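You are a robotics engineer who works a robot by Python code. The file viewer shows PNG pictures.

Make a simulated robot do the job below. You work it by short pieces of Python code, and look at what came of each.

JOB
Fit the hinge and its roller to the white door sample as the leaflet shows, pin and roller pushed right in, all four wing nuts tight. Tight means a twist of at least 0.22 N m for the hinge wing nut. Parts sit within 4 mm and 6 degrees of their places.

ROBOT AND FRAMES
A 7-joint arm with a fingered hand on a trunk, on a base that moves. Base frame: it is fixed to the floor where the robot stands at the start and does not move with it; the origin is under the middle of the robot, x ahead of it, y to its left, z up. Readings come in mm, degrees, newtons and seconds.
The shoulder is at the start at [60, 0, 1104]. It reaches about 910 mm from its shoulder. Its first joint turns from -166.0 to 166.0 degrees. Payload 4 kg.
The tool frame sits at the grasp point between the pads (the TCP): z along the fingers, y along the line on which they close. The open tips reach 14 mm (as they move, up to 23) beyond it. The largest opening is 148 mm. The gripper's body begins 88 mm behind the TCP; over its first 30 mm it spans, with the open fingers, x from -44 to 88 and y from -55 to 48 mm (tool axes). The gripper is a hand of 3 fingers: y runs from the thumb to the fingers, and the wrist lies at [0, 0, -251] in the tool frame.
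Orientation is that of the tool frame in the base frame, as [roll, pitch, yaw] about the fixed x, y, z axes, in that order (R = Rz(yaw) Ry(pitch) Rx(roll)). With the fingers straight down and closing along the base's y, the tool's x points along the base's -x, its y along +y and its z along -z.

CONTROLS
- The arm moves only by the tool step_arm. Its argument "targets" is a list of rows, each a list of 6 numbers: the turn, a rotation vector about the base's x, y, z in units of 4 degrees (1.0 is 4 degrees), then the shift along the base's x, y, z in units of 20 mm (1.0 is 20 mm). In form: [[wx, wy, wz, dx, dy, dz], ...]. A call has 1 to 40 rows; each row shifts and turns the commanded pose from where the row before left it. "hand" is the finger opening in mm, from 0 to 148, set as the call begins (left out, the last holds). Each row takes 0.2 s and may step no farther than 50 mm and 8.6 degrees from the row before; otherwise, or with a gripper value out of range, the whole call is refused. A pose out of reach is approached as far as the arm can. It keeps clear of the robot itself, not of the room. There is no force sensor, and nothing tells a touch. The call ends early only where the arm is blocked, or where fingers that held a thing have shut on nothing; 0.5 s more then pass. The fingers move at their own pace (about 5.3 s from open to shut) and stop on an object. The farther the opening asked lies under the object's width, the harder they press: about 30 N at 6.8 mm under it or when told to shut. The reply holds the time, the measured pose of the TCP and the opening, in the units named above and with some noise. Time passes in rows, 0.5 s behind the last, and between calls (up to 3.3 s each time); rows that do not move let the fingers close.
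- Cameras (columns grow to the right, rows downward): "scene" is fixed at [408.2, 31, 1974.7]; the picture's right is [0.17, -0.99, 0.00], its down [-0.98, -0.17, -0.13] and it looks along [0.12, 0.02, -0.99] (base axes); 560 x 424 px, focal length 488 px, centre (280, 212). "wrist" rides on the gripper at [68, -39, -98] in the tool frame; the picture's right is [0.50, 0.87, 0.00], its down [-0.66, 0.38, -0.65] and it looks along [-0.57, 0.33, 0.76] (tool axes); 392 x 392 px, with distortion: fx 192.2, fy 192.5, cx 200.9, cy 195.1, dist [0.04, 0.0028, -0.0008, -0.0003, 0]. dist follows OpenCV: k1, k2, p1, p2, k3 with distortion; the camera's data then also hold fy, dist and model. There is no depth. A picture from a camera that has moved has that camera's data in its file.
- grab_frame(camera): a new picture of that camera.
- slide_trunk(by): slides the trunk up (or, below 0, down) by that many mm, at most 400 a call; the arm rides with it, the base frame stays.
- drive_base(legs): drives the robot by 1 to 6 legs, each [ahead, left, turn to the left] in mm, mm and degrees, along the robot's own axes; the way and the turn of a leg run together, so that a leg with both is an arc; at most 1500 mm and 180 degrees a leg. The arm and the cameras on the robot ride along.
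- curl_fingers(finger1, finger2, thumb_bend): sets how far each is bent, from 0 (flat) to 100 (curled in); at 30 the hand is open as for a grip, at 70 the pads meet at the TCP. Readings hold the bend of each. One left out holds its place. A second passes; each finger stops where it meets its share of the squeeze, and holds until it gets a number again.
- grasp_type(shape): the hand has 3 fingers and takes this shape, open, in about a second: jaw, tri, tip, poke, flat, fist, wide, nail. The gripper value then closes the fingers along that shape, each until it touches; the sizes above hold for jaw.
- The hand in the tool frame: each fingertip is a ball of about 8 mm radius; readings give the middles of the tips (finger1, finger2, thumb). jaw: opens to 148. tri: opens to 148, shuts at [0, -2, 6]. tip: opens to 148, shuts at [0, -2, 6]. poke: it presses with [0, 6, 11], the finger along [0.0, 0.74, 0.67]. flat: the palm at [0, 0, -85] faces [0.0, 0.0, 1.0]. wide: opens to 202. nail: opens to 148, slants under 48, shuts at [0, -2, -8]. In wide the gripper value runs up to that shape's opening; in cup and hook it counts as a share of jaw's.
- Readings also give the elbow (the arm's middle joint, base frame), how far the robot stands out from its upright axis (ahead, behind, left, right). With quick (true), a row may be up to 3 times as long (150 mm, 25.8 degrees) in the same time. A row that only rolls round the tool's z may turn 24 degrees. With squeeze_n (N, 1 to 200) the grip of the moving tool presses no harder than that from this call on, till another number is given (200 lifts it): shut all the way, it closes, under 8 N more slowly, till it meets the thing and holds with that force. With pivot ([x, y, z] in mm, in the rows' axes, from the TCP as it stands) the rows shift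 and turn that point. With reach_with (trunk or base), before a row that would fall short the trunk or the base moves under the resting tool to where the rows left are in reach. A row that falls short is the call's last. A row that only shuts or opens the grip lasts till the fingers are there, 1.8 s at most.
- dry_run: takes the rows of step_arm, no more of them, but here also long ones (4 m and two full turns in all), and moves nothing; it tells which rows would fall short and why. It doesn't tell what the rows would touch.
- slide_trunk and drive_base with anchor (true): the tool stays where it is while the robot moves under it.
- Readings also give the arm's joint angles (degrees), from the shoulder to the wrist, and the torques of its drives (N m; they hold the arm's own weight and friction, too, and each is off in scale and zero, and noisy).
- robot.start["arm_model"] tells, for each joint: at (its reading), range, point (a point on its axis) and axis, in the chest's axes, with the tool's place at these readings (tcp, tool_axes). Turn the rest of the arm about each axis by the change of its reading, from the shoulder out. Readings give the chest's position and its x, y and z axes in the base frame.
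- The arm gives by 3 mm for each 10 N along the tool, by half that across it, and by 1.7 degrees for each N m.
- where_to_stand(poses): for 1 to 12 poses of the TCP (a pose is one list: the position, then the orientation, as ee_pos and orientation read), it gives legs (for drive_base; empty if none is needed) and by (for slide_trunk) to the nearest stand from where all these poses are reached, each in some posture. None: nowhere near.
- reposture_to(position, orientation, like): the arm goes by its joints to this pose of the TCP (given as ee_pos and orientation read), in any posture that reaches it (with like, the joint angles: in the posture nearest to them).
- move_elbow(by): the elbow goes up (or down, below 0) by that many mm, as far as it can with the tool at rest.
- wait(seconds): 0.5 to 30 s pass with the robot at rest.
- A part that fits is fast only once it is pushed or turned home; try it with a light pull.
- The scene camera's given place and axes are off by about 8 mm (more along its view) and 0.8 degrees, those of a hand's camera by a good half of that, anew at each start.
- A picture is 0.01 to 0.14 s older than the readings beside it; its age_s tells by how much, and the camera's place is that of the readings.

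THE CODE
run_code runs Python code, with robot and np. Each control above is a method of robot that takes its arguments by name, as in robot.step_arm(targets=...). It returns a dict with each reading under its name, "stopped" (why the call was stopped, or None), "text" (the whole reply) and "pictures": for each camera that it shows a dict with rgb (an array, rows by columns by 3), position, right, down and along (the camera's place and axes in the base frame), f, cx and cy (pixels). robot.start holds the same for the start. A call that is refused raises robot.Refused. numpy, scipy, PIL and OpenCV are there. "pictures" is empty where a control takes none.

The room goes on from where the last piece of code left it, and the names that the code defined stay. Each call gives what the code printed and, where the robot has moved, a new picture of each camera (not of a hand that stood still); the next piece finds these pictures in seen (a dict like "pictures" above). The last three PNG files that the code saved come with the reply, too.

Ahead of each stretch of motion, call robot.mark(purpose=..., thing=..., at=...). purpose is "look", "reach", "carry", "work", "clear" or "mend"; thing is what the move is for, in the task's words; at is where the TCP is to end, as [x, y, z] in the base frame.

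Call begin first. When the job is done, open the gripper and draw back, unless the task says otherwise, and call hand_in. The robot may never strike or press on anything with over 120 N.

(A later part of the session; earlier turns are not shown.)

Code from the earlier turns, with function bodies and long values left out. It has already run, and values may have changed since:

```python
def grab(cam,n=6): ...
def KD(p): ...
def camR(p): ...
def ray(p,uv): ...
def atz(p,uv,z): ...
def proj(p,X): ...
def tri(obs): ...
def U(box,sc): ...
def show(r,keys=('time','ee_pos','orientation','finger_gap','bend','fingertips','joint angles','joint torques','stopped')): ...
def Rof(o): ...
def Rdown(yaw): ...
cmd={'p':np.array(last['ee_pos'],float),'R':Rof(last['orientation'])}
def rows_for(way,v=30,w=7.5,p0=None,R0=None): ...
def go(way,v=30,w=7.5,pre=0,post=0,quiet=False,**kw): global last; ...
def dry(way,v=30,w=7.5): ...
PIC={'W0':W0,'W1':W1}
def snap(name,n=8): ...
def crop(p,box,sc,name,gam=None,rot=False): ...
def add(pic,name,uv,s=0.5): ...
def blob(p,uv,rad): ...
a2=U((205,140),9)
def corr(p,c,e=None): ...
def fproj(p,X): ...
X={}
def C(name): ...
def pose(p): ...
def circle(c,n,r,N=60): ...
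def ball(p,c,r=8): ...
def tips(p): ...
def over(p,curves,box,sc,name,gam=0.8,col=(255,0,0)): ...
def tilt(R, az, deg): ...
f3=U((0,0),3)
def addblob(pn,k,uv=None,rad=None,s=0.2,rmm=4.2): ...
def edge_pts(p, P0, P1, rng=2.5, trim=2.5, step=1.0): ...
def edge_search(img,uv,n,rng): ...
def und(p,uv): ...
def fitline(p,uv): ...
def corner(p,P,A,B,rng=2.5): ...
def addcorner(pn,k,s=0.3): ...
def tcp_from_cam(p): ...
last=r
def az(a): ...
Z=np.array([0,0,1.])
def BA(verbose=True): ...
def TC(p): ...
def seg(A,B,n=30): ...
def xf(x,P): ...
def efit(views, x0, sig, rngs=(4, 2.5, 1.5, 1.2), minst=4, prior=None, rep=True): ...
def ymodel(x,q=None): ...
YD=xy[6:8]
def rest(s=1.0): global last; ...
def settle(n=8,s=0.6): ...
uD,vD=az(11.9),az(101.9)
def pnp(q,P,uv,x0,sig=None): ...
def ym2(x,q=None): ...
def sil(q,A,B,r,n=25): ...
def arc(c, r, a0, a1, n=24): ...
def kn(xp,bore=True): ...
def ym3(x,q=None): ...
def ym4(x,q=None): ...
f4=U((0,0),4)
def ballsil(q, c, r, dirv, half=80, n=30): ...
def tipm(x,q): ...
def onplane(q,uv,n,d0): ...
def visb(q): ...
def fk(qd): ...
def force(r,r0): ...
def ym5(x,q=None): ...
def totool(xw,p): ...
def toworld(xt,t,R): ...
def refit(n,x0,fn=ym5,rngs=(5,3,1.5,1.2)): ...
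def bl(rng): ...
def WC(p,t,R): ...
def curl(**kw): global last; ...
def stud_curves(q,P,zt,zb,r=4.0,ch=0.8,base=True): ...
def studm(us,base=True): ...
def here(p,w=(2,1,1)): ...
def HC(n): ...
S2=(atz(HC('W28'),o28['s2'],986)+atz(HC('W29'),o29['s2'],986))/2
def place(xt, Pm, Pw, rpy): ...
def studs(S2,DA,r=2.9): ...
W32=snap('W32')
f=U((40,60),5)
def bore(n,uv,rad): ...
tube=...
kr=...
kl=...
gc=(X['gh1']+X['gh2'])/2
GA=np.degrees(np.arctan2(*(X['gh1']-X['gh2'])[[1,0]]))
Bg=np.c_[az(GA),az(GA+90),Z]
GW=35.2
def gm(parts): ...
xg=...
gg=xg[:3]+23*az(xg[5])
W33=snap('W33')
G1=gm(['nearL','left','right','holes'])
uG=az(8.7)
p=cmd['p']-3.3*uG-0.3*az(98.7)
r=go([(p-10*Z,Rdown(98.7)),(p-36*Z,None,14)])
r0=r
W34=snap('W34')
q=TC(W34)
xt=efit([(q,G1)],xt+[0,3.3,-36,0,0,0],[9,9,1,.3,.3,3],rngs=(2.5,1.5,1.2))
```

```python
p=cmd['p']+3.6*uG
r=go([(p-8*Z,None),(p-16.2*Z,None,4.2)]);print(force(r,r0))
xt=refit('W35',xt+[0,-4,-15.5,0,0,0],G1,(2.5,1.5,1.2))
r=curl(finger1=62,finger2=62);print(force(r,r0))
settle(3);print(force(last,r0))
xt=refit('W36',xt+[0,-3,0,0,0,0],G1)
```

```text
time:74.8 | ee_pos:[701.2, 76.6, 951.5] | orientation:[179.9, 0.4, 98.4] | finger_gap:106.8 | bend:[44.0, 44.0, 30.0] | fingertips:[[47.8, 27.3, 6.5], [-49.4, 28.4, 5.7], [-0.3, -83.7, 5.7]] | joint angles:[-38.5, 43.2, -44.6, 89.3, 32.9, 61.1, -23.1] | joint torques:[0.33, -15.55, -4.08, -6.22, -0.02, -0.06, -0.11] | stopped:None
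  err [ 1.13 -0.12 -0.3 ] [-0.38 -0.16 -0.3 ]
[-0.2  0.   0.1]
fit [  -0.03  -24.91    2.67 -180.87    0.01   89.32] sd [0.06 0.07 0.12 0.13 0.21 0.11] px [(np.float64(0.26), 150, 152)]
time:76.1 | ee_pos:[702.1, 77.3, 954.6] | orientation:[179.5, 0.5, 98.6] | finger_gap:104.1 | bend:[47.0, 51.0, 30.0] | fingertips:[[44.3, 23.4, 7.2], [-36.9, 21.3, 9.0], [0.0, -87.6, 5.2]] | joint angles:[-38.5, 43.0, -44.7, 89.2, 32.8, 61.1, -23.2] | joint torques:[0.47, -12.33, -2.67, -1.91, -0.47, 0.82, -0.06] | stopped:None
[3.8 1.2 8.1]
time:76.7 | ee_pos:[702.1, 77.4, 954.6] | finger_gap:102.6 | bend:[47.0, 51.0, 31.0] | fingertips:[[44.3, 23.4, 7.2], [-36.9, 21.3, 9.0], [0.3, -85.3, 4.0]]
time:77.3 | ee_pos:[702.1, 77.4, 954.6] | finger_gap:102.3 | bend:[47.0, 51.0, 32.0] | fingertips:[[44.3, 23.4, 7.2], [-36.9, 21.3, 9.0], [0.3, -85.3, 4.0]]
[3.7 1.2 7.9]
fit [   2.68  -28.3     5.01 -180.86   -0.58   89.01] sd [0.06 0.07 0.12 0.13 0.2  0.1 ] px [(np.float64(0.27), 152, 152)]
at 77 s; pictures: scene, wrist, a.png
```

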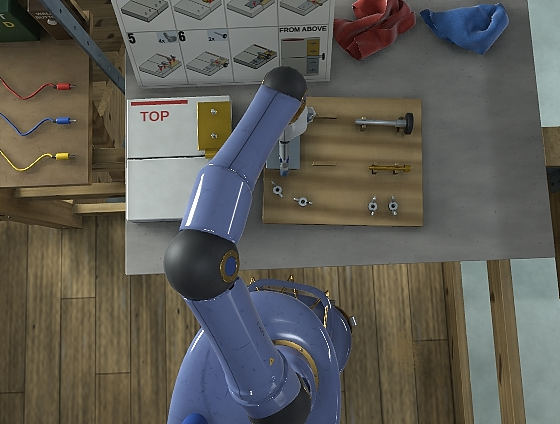

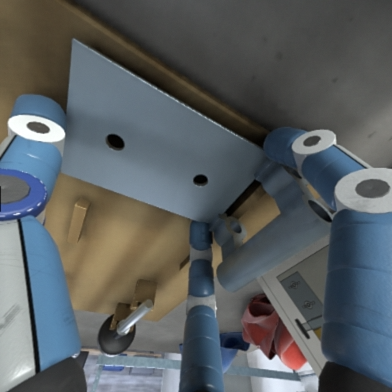

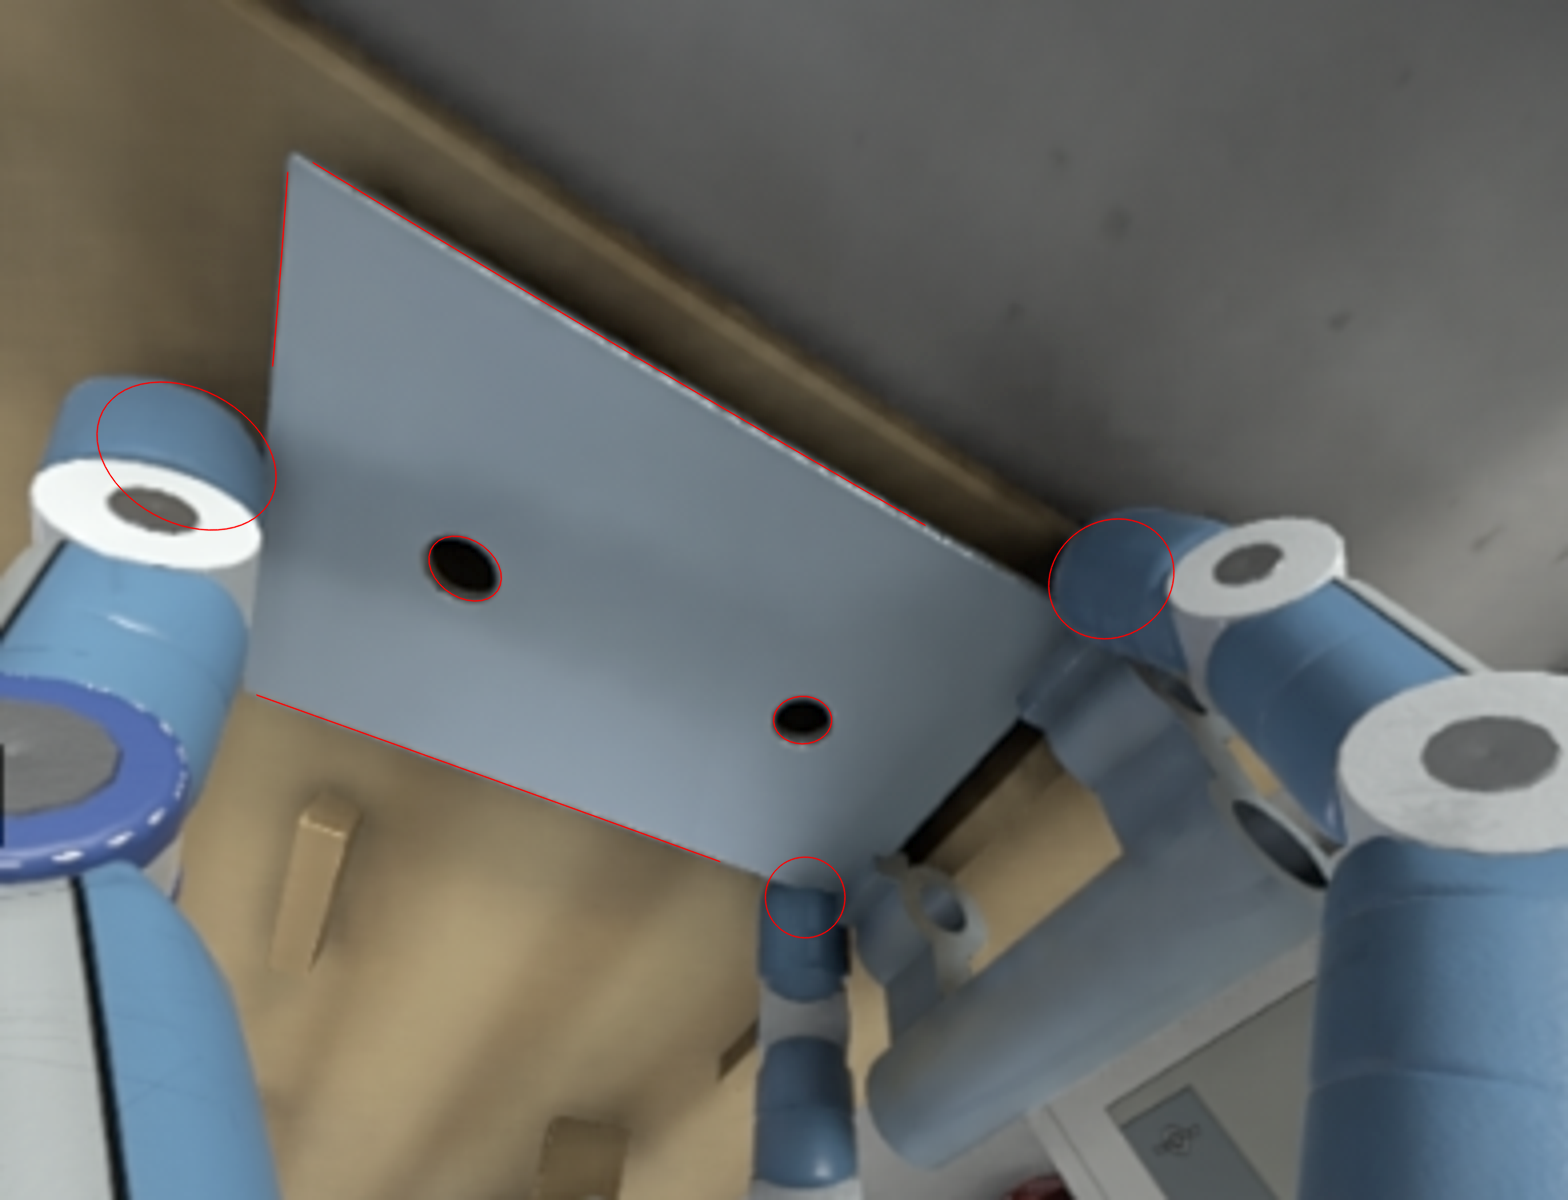

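```python
R=tilt(cmd['R'],188.7,2.8)
r=go([(cmd['p']+2.0*Z+0.5*uG,R)],w=1.5);print(force(r,r0))
xt=refit('W37',xt,G1)
```

```text
time:78.1 | ee_pos:[700.6, 74.6, 953.4] | orientation:[177.3, 0.4, 98.2] | finger_gap:103.6 | bend:[48.0, 51.0, 31.0] | fingertips:[[43.7, 22.0, 7.7], [-37.7, 19.2, 9.1], [0.3, -88.5, 4.8]] | joint angles:[-39.5, 41.3, -44.9, 92.3, 33.3, 57.6, -23.7] | joint torques:[0.57, -14.05, -3.92, -6.42, -0.21, 0.23, -0.04] | stopped:None
  err [ 0.03 -2.2  -0.4 ] [-0.41  0.04 -0.5 ]
[1.1 0.5 0.7]
fit [   2.23  -30.11    3.4  -180.75   -2.65   89.07] sd [0.06 0.07 0.11 0.12 0.19 0.1 ] px [(np.float64(0.26), 150, 152)]
at 78 s; pictures: scene, wrist, a.png
```

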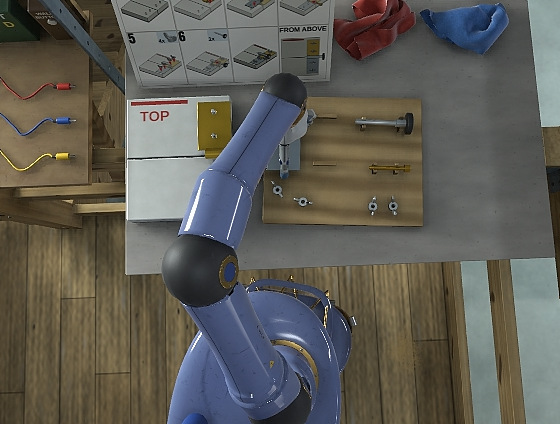

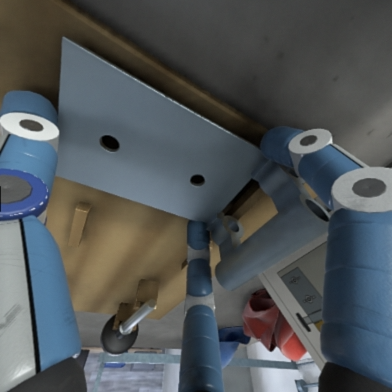

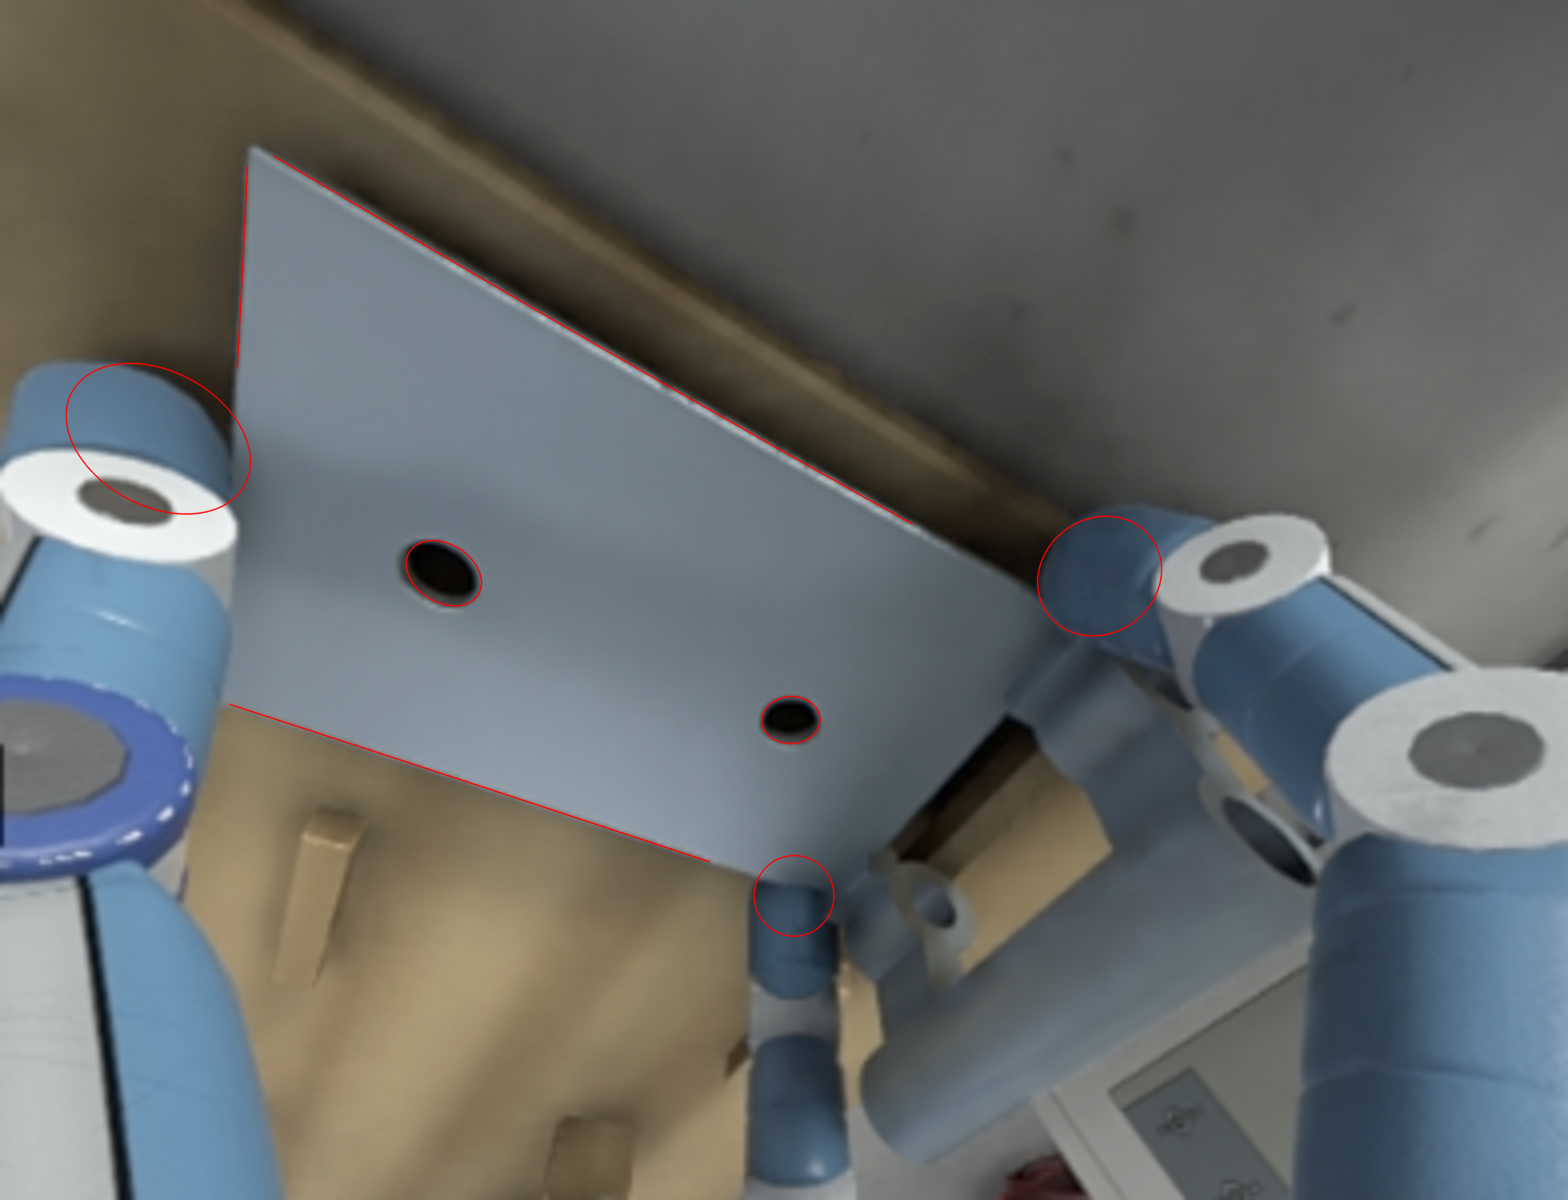

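```python
robot.mark(purpose='carry',thing='grey hinge leaf',at=[590,203,984])
r=go([(cmd['p']+7*Z,None,2.4)]);print(force(r,r0))
xt=refit('W38',xt,G1)
```

```text
time:79.2 | ee_pos:[700.6, 76.0, 961.9] | orientation:[177.5, 0.4, 98.3] | finger_gap:102.7 | bend:[48.0, 51.0, 31.0] | fingertips:[[43.4, 21.1, 7.7], [-37.1, 17.2, 9.6], [0.3, -88.5, 4.8]] | joint angles:[-39.6, 40.7, -45.2, 91.8, 32.6, 58.6, -23.3] | joint torques:[0.5, -15.25, -4.43, -8.21, 0.01, 0.01, -0.11] | stopped:None
  err [ 0.03 -0.8   1.1 ] [-0.44  0.24 -0.4 ]
[ 0.1 -0.2 -2.9]
fit [   2.45  -31.69    8.03 -180.73    1.67   89.81] sd [0.05 0.07 0.12 0.12 0.2  0.1 ] px [(np.float64(0.24), 151, 152)]
at 79 s; pictures: scene, wrist, a.png
```

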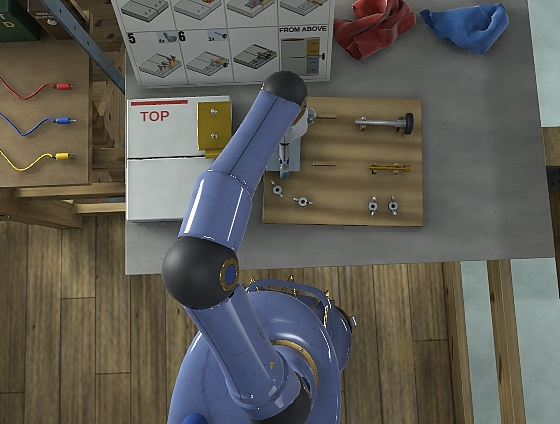

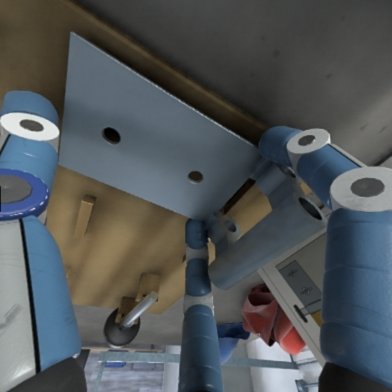

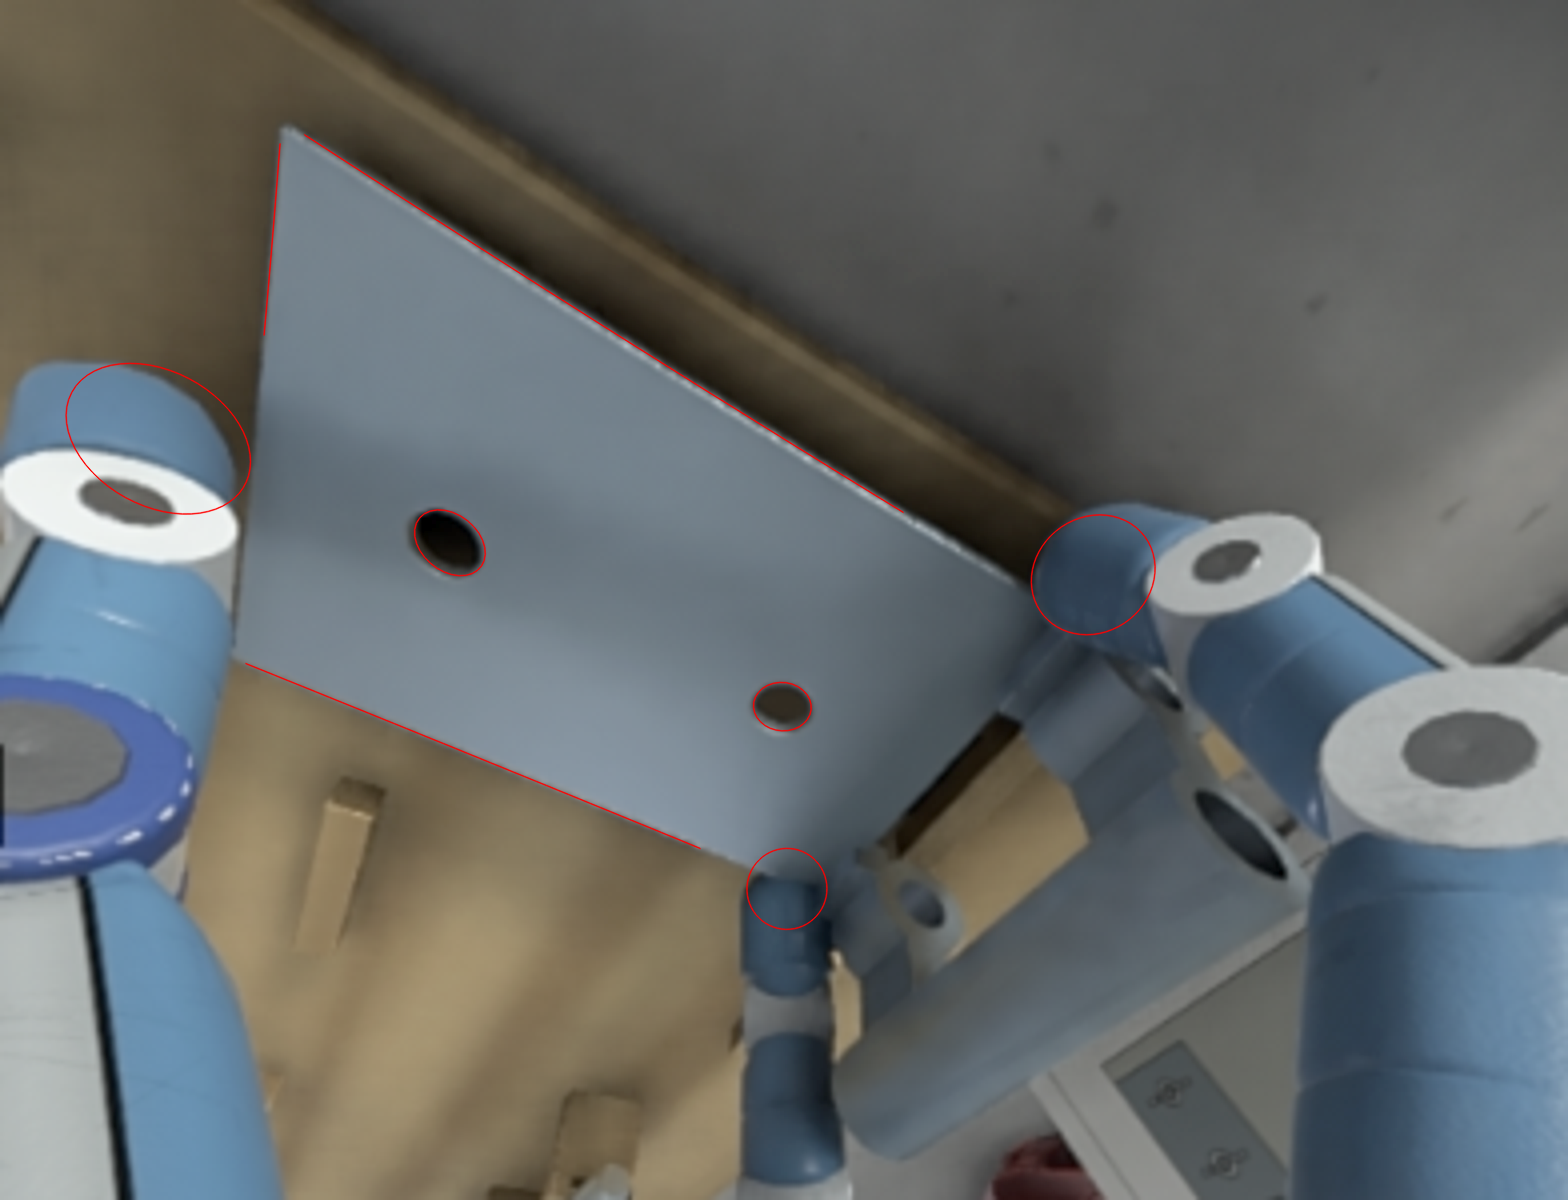

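```python
robot.mark(purpose='mend',thing='grey hinge leaf',at=[700,76,954])
r=go([(cmd['p']-7*Z,None,2.4)]);print(force(r,r0))
xt=refit('W39',xt+[0,1,-4.3,0,-4,0],G1)
r=curl(thumb_bend=37);print(force(r,r0));settle(3)
xt=refit('W40',xt,G1)
```

```text
time:80.3 | ee_pos:[699.9, 75.7, 954.0] | orientation:[177.3, 0.5, 98.3] | finger_gap:103.2 | bend:[48.0, 51.0, 31.0] | fingertips:[[43.4, 21.1, 7.7], [-37.1, 17.2, 9.6], [-0.9, -88.9, 3.0]] | joint angles:[-40.2, 41.5, -45.9, 92.6, 34.1, 57.6, -24.3] | joint torques:[0.01, -16.3, -3.9, -7.39, 0.12, -0.11, -0.1] | stopped:None
  err [-0.67 -1.1   0.2 ] [-0.51  0.02 -0.4 ]
[-0.5 -0.7 -2. ]
fit [   2.34  -31.49    3.96 -180.79   -2.76   89.69] sd [0.05 0.07 0.11 0.12 0.2  0.1 ] px [(np.float64(0.26), 152, 152)]
time:81.1 | ee_pos:[700.0, 75.9, 954.1] | orientation:[177.1, 0.4, 98.2] | finger_gap:100.8 | bend:[48.0, 51.0, 35.0] | fingertips:[[42.8, 22.8, 9.4], [-37.7, 17.2, 8.9], [0.3, -85.9, 1.8]] | joint angles:[-40.3, 41.4, -45.9, 92.8, 34.1, 57.4, -24.3] | joint torques:[0.33, -16.26, -4.28, -7.34, 0.05, -0.13, -0.1] | stopped:None
[-0.4 -0.2 -2.2]
time:81.7 | ee_pos:[700.0, 75.9, 954.1] | finger_gap:100.8 | bend:[48.0, 51.0, 35.0] | fingertips:[[42.8, 22.8, 9.4], [-37.7, 17.2, 8.9], [0.3, -85.9, 1.8]]
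fit [   2.28  -29.97    3.87 -180.77   -2.89   89.59] sd [0.06 0.07 0.12 0.13 0.19 0.1 ] px [(np.float64(0.25), 149, 152)]
at 82 s; pictures: scene, wrist, a.png
```

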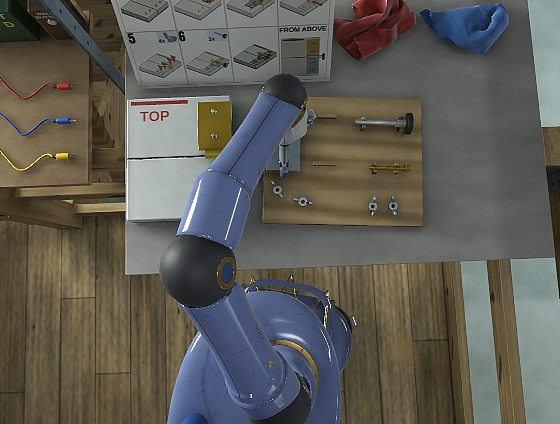

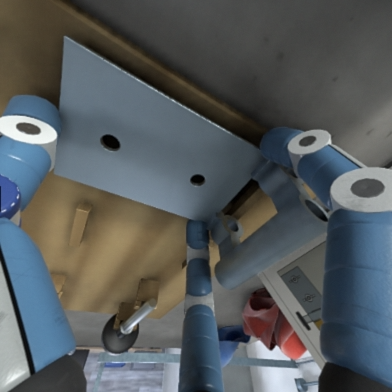

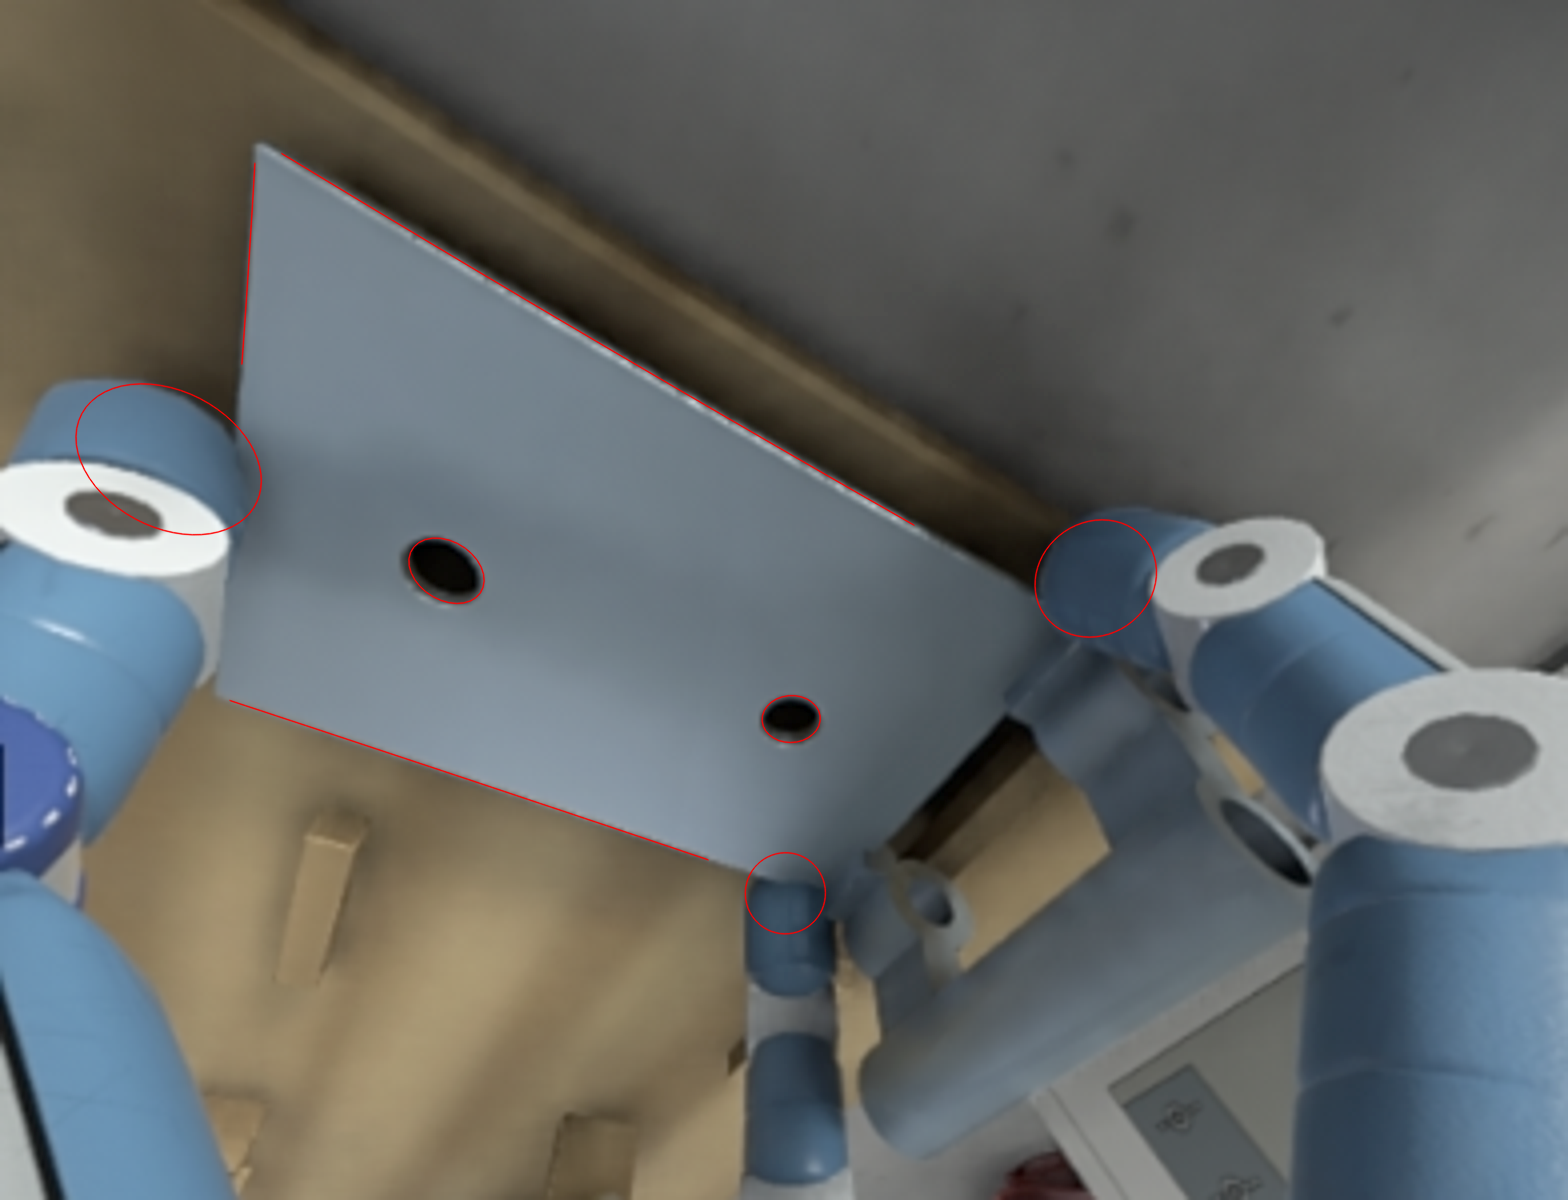

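```python
R=tilt(cmd['R'],188.7,3.0)
r=go([(cmd['p']-1.3*Z-0.3*uG,R)],w=1.5);print(force(r,r0))
xt=refit('W41',xt+[0,0,-2,0,-2.5,0],G1);print('near edge',xf(xt,[-50,0,0]),'grip',xf(xt,[50,0,0]))
```

```text
time:82.5 | ee_pos:[700.2, 75.8, 953.9] | orientation:[174.6, 0.5, 98.2] | finger_gap:101.8 | bend:[48.0, 51.0, 35.0] | fingertips:[[42.8, 22.8, 9.4], [-37.7, 17.2, 8.9], [0.3, -85.9, 1.8]] | joint angles:[-41.1, 39.9, -45.9, 95.6, 34.8, 53.6, -25.2] | joint torques:[0.18, -14.98, -3.88, -7.24, 0.16, -0.29, -0.09] | stopped:None
  err [-0.07 -0.95  1.4 ] [-0.55  0.32 -0.5 ]
[-1.4 -0.6  0.3]
fit [   2.29  -29.63    2.32 -180.85   -5.17   89.51] sd [0.06 0.07 0.11 0.13 0.18 0.1 ] px [(np.float64(0.27), 151, 152)]
near edge [  1.87 -79.43  -2.19] grip [ 2.71 20.16  6.83]
at 82 s; pictures: scene, wrist, a.png
```

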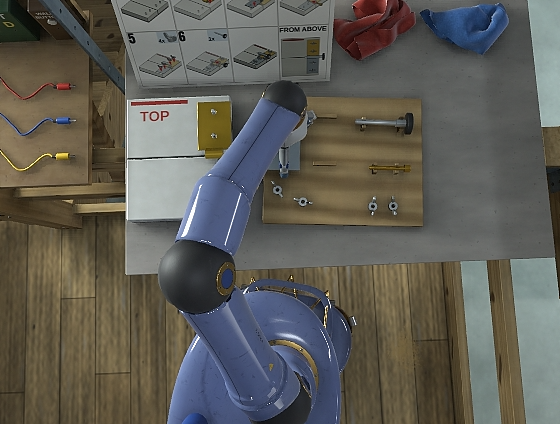

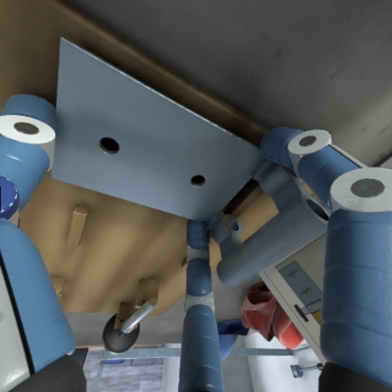

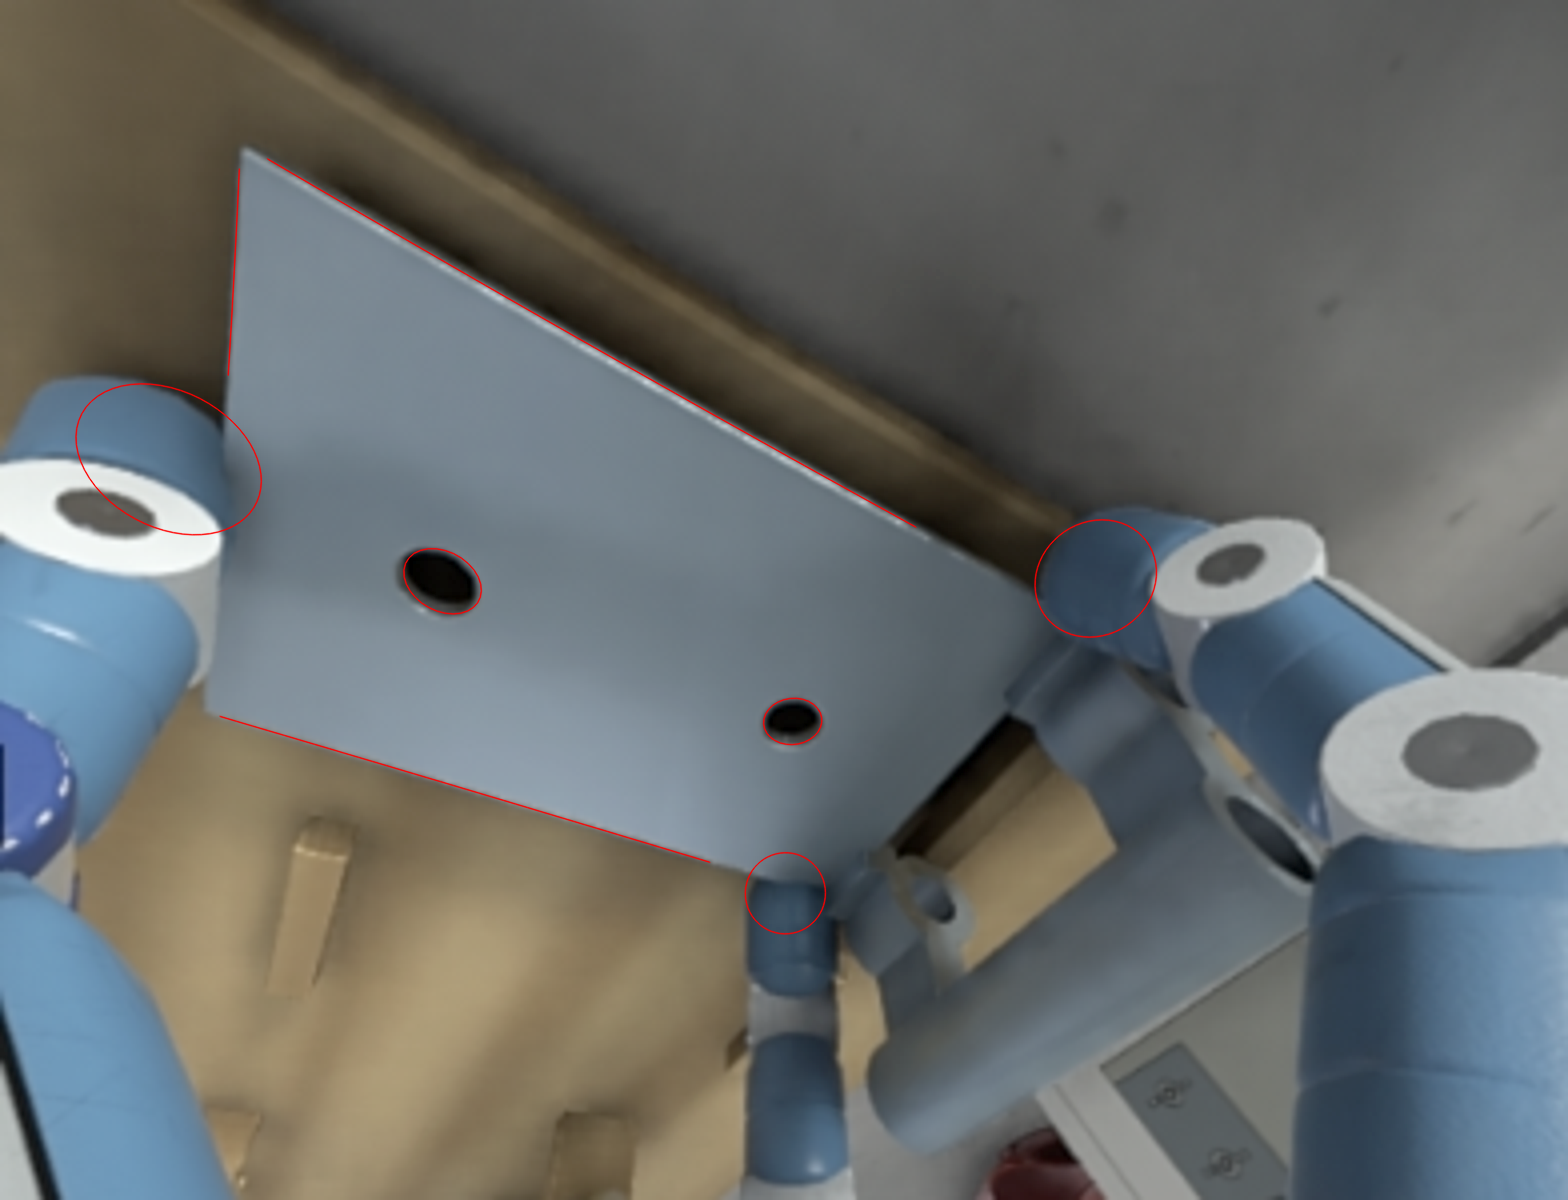

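```python
r=curl(thumb_bend=39);print(force(r,r0))
robot.mark(purpose='carry',thing='grey hinge leaf',at=[590,203,984])
r=go([(cmd['p']+8*Z,None,2.7)]);print(force(r,r0))
xt=refit('W42',xt,G1);print('near edge',xf(xt,[-50,0,0]),'grip',xf(xt,[50,0,0]))
```

```text
time:83.3 | ee_pos:[696.7, 75.5, 954.2] | orientation:[174.6, 0.3, 98.2] | finger_gap:92.6 | bend:[48.0, 51.0, 39.0] | fingertips:[[42.8, 22.8, 9.4], [-38.3, 18.3, 8.7], [0.5, -76.2, 3.6]] | joint angles:[-41.3, 39.6, -46.0, 96.1, 34.8, 53.5, -25.3] | joint torques:[0.28, -15.51, -3.97, -10.44, 0.7, -1.76, -0.1] | stopped:None
[-7.9 -1.5  0. ]
time:84.4 | ee_pos:[697.6, 74.0, 962.1] | orientation:[174.8, 0.4, 98.2] | finger_gap:86.3 | bend:[49.0, 53.0, 40.0] | fingertips:[[38.9, 22.8, 8.7], [-34.9, 19.2, 9.1], [-0.5, -70.9, 5.3]] | joint angles:[-41.2, 39.2, -46.3, 95.1, 34.0, 54.9, -24.7] | joint torques:[0.54, -14.47, -4.0, -9.23, 0.39, -1.19, -0.03] | stopped:None
  err [-2.67 -2.75  1.6 ] [-0.48  0.53 -0.5 ]
[-5.3 -0.7  0.8]
fit [   9.56  -29.69   -5.77 -170.79  -15.22   92.77] sd [0.18 0.09 0.34 0.33 0.37 0.15] px [(np.float64(0.31), 64, 152)]
near edge [ 11.9  -77.88 -18.89] grip [ 7.23 18.5   7.35]
at 84 s; pictures: scene, wrist, a.png
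```

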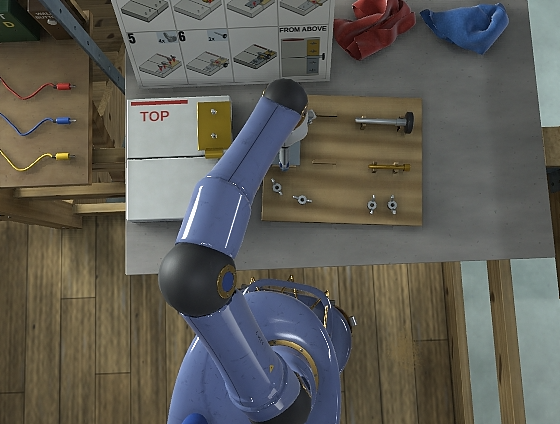

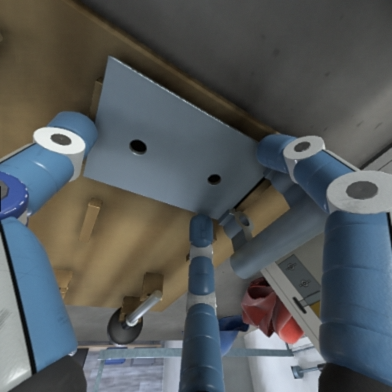

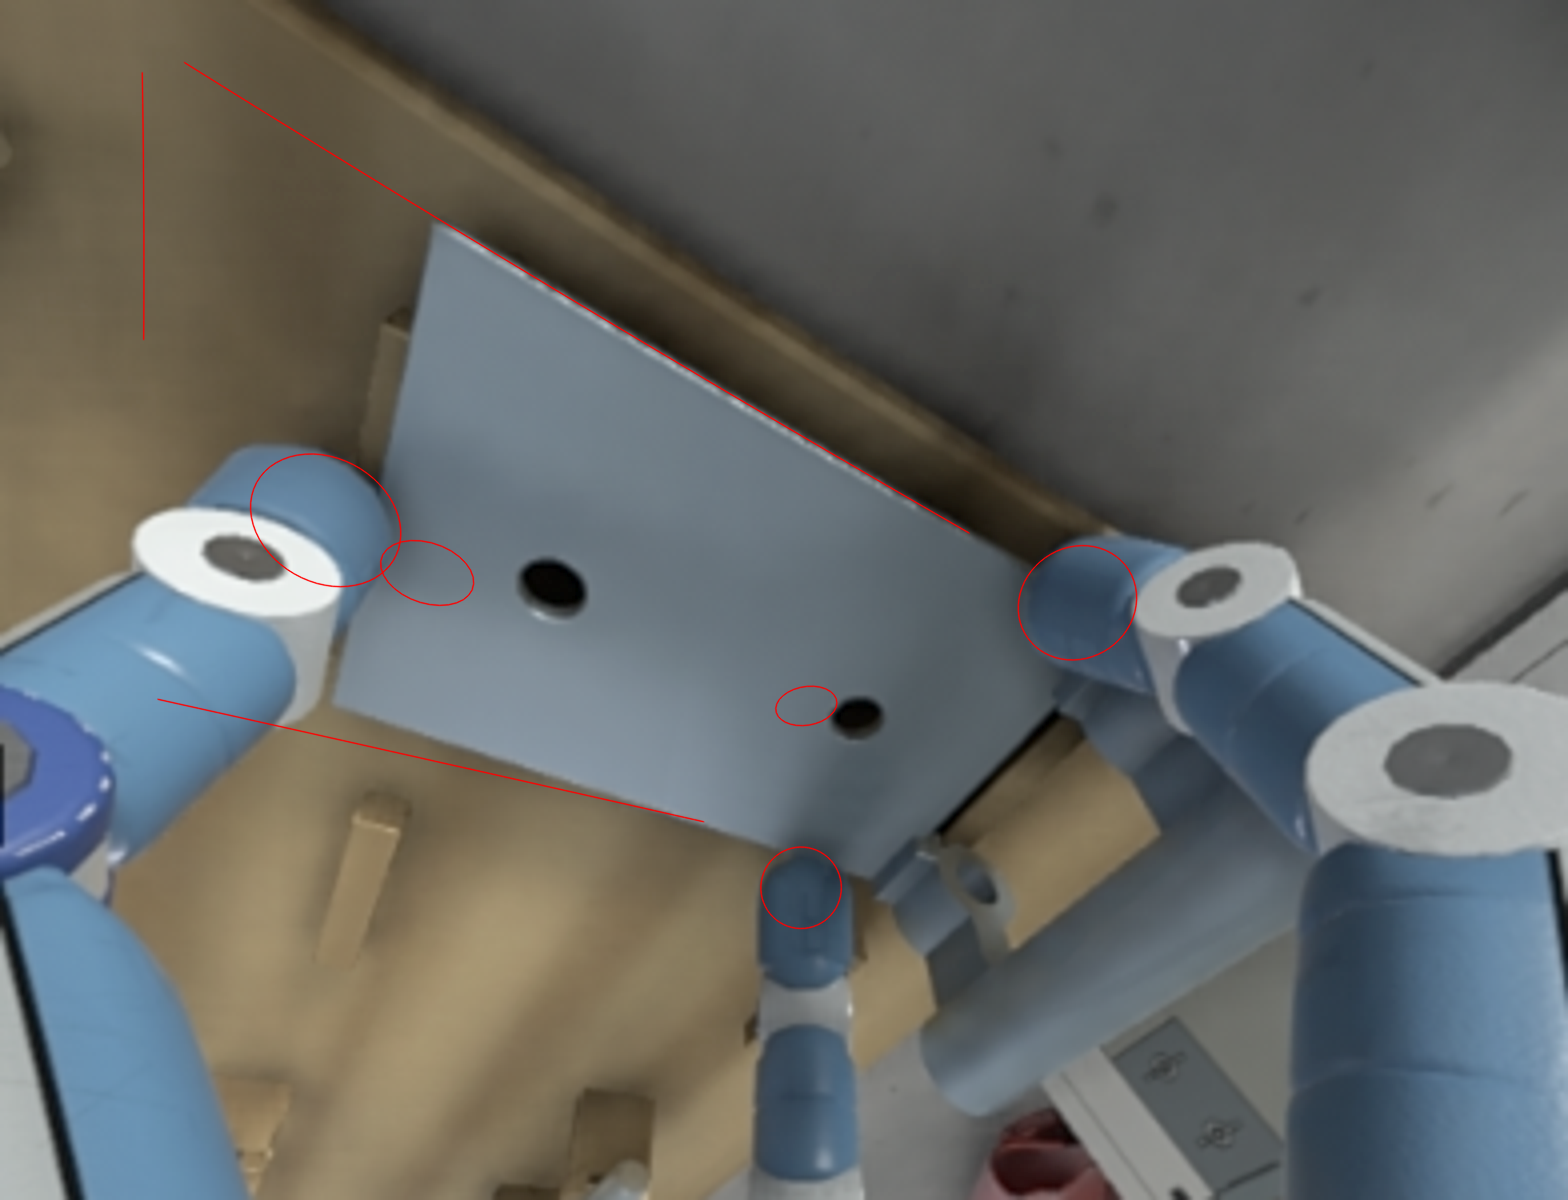

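```python
robot.mark(purpose='mend',thing='grey hinge leaf',at=[700,76,961])
r=curl(finger1=44,finger2=44,thumb_bend=31);print(force(r,r0));settle(3)
W43=snap('W43');q=TC(W43)
crop(W43,(0,0,392,300),4,'a.png',0.8)
```

```text
time:85.7 | ee_pos:[700.9, 76.6, 961.0] | orientation:[174.3, 0.3, 98.2] | finger_gap:111.9 | bend:[45.0, 45.0, 32.0] | fingertips:[[47.9, 26.4, 6.7], [-47.4, 27.0, 8.1], [-0.2, -90.8, 0.9]] | joint angles:[-41.3, 39.1, -46.2, 95.4, 34.3, 54.1, -24.9] | joint torques:[0.16, -14.75, -3.71, -6.37, 0.09, -0.08, -0.11] | stopped:None
[-0.6 -0.5  1.3]
time:86.3 | ee_pos:[700.7, 76.6, 961.1] | finger_gap:104.3 | bend:[44.0, 44.0, 32.0] | fingertips:[[49.9, 28.6, 6.3], [-47.7, 27.8, 7.6], [0.1, -80.7, 5.4]]
time:86.9 | ee_pos:[700.7, 76.6, 961.0] | finger_gap:104.3 | bend:[44.0, 44.0, 32.0] | fingertips:[[49.9, 28.6, 6.3], [-47.7, 27.8, 7.6], [0.1, -80.7, 5.4]]
at 87 s; pictures: scene, wrist, a.png
```

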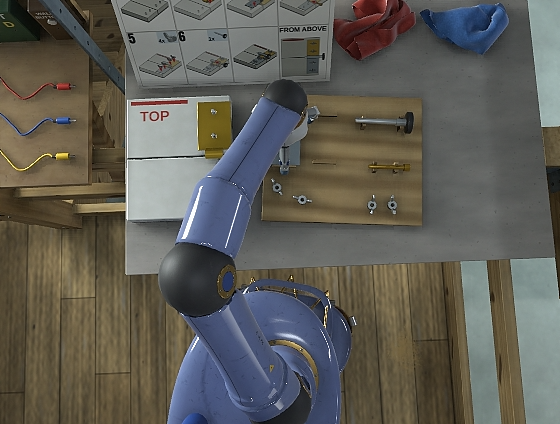

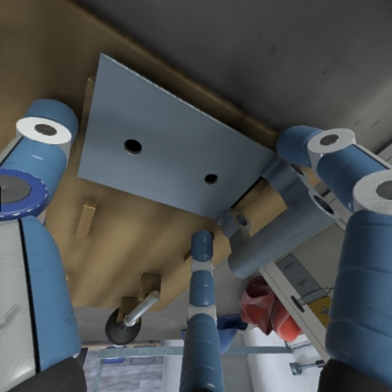

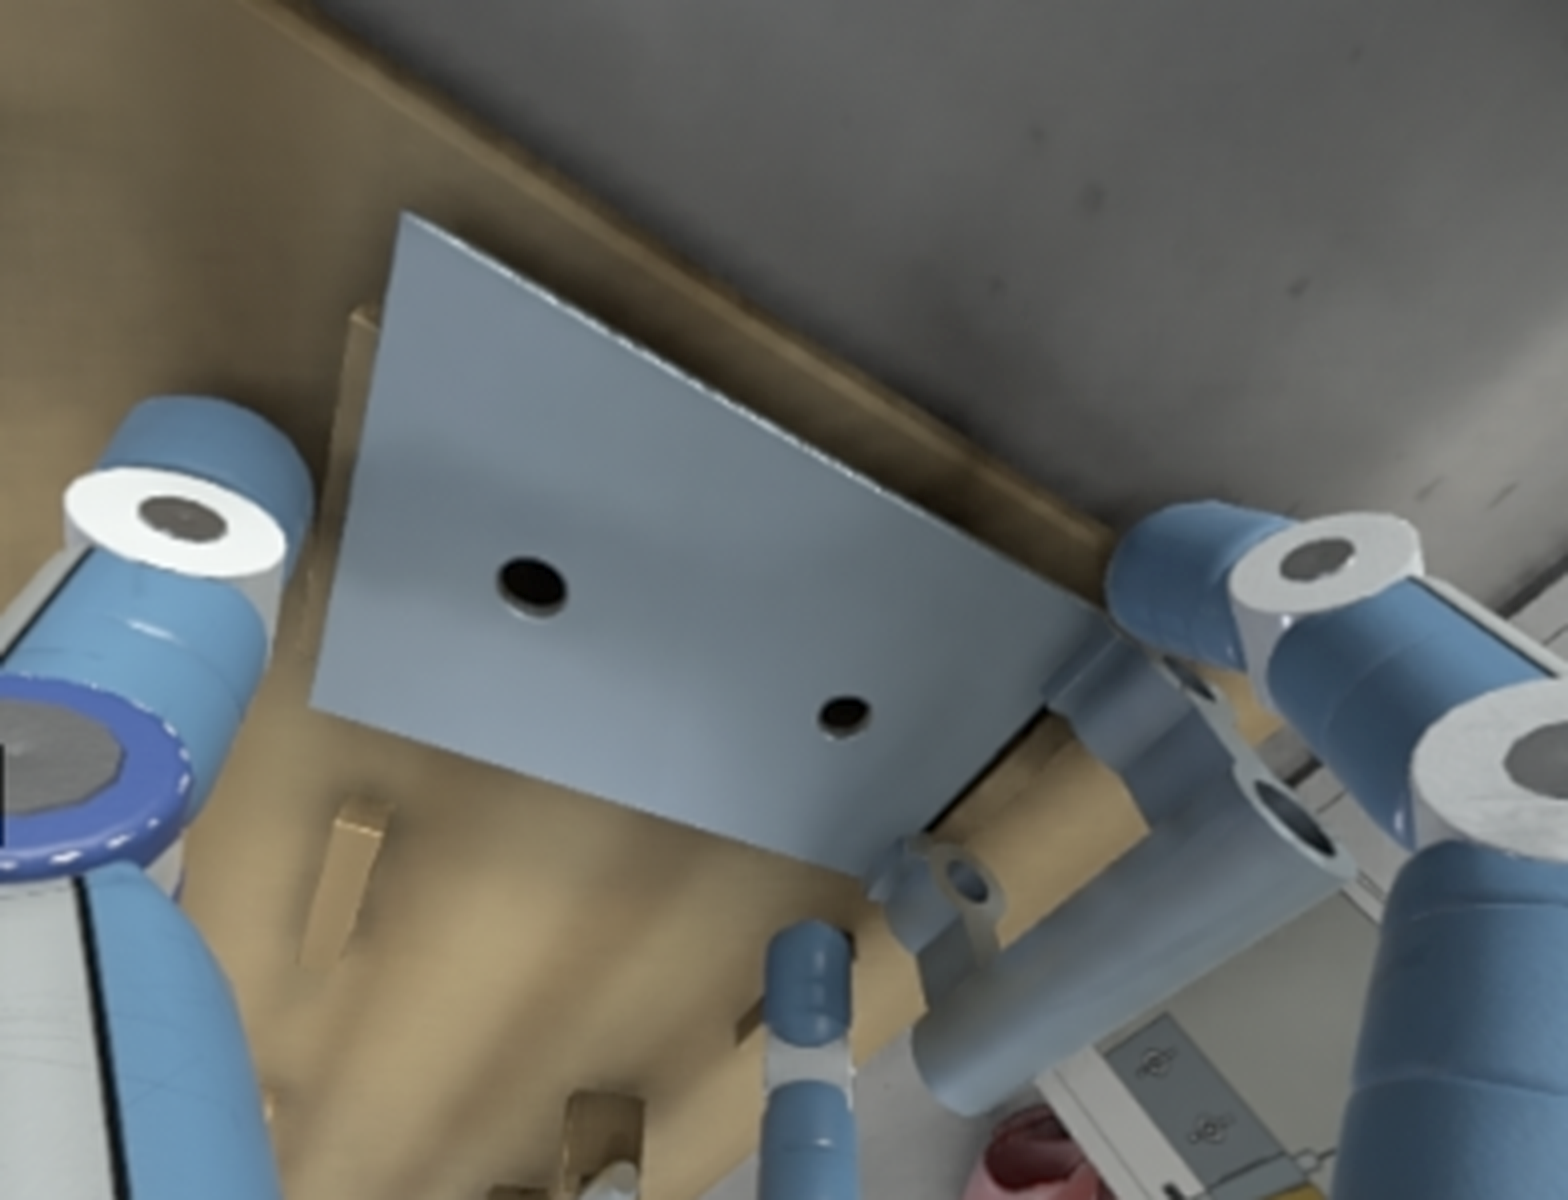

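```python
xt=pnp(q,[[-50,GW,0],[-50,-GW,0],[-26,0,0],[26,0,0]],[f4(403,209),f4(310,706),f4(533,586),f4(845,717)],[2,-22,8,180,-5,90],[99,99,99,2,2,99])
xt=efit([(q,G1)],xt,[9]*6,rngs=(2,1.5,1.2));t,R=here(W43);xg=toworld(xt,t,R);print(xg)
uG=az(xg[5]);Rg=tilt(Rdown(xg[5]+90.4),188.7,1.5);g=xg[:3].copy();g[2]=952
r=go([(g+17*uG+8*Z,Rg),(g+17*uG+1.5*Z,Rg,4),(g+25.5*uG+0.5*Z,Rg,3),(g+26.5*uG-0.8*Z,Rg)]);print(force(r,r0))
xt=refit('W44',[0,-25,2.2,180,-1.3,90],G1);print('near edge',xf(xt,[-50,0,0]),'grip',xf(xt,[50,0,0]))
```

```text
pnp [  2.18 -19.74  10.91 178.79  -4.93  89.79] 0.89
fit [  2.52 -19.6   10.84 178.78  -6.02  90.06] sd [0.08 0.07 0.18 0.2  0.21 0.11] px [(np.float64(0.31), 152, 152)]
[682.07  76.41 948.59  -1.52   0.27   8.16]
time:88.7 | ee_pos:[707.8, 78.5, 952.3] | orientation:[178.6, 0.5, 98.2] | finger_gap:108.9 | bend:[44.0, 44.0, 31.0] | fingertips:[[49.9, 28.6, 6.3], [-47.7, 27.8, 7.6], [-0.6, -85.8, 4.3]] | joint angles:[-38.6, 43.6, -44.8, 88.8, 33.6, 60.1, -23.0] | joint torques:[0.19, -15.74, -4.14, -7.1, 0.15, -0.38, -0.12] | stopped:None
  err [-0.5  -1.67  1.1 ] [-0.51  0.03 -0.36]
[-1.6 -0.4 -0.4]
fit [  0.44 -26.21   2.13 179.18  -1.35  89.87] sd [0.06 0.07 0.11 0.13 0.19 0.11] px [(np.float64(0.26), 151, 152)]
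near edge [  0.33 -76.2    0.95] grip [ 0.55 23.77  3.31]
at 89 s; pictures: scene, wrist, a.png
```

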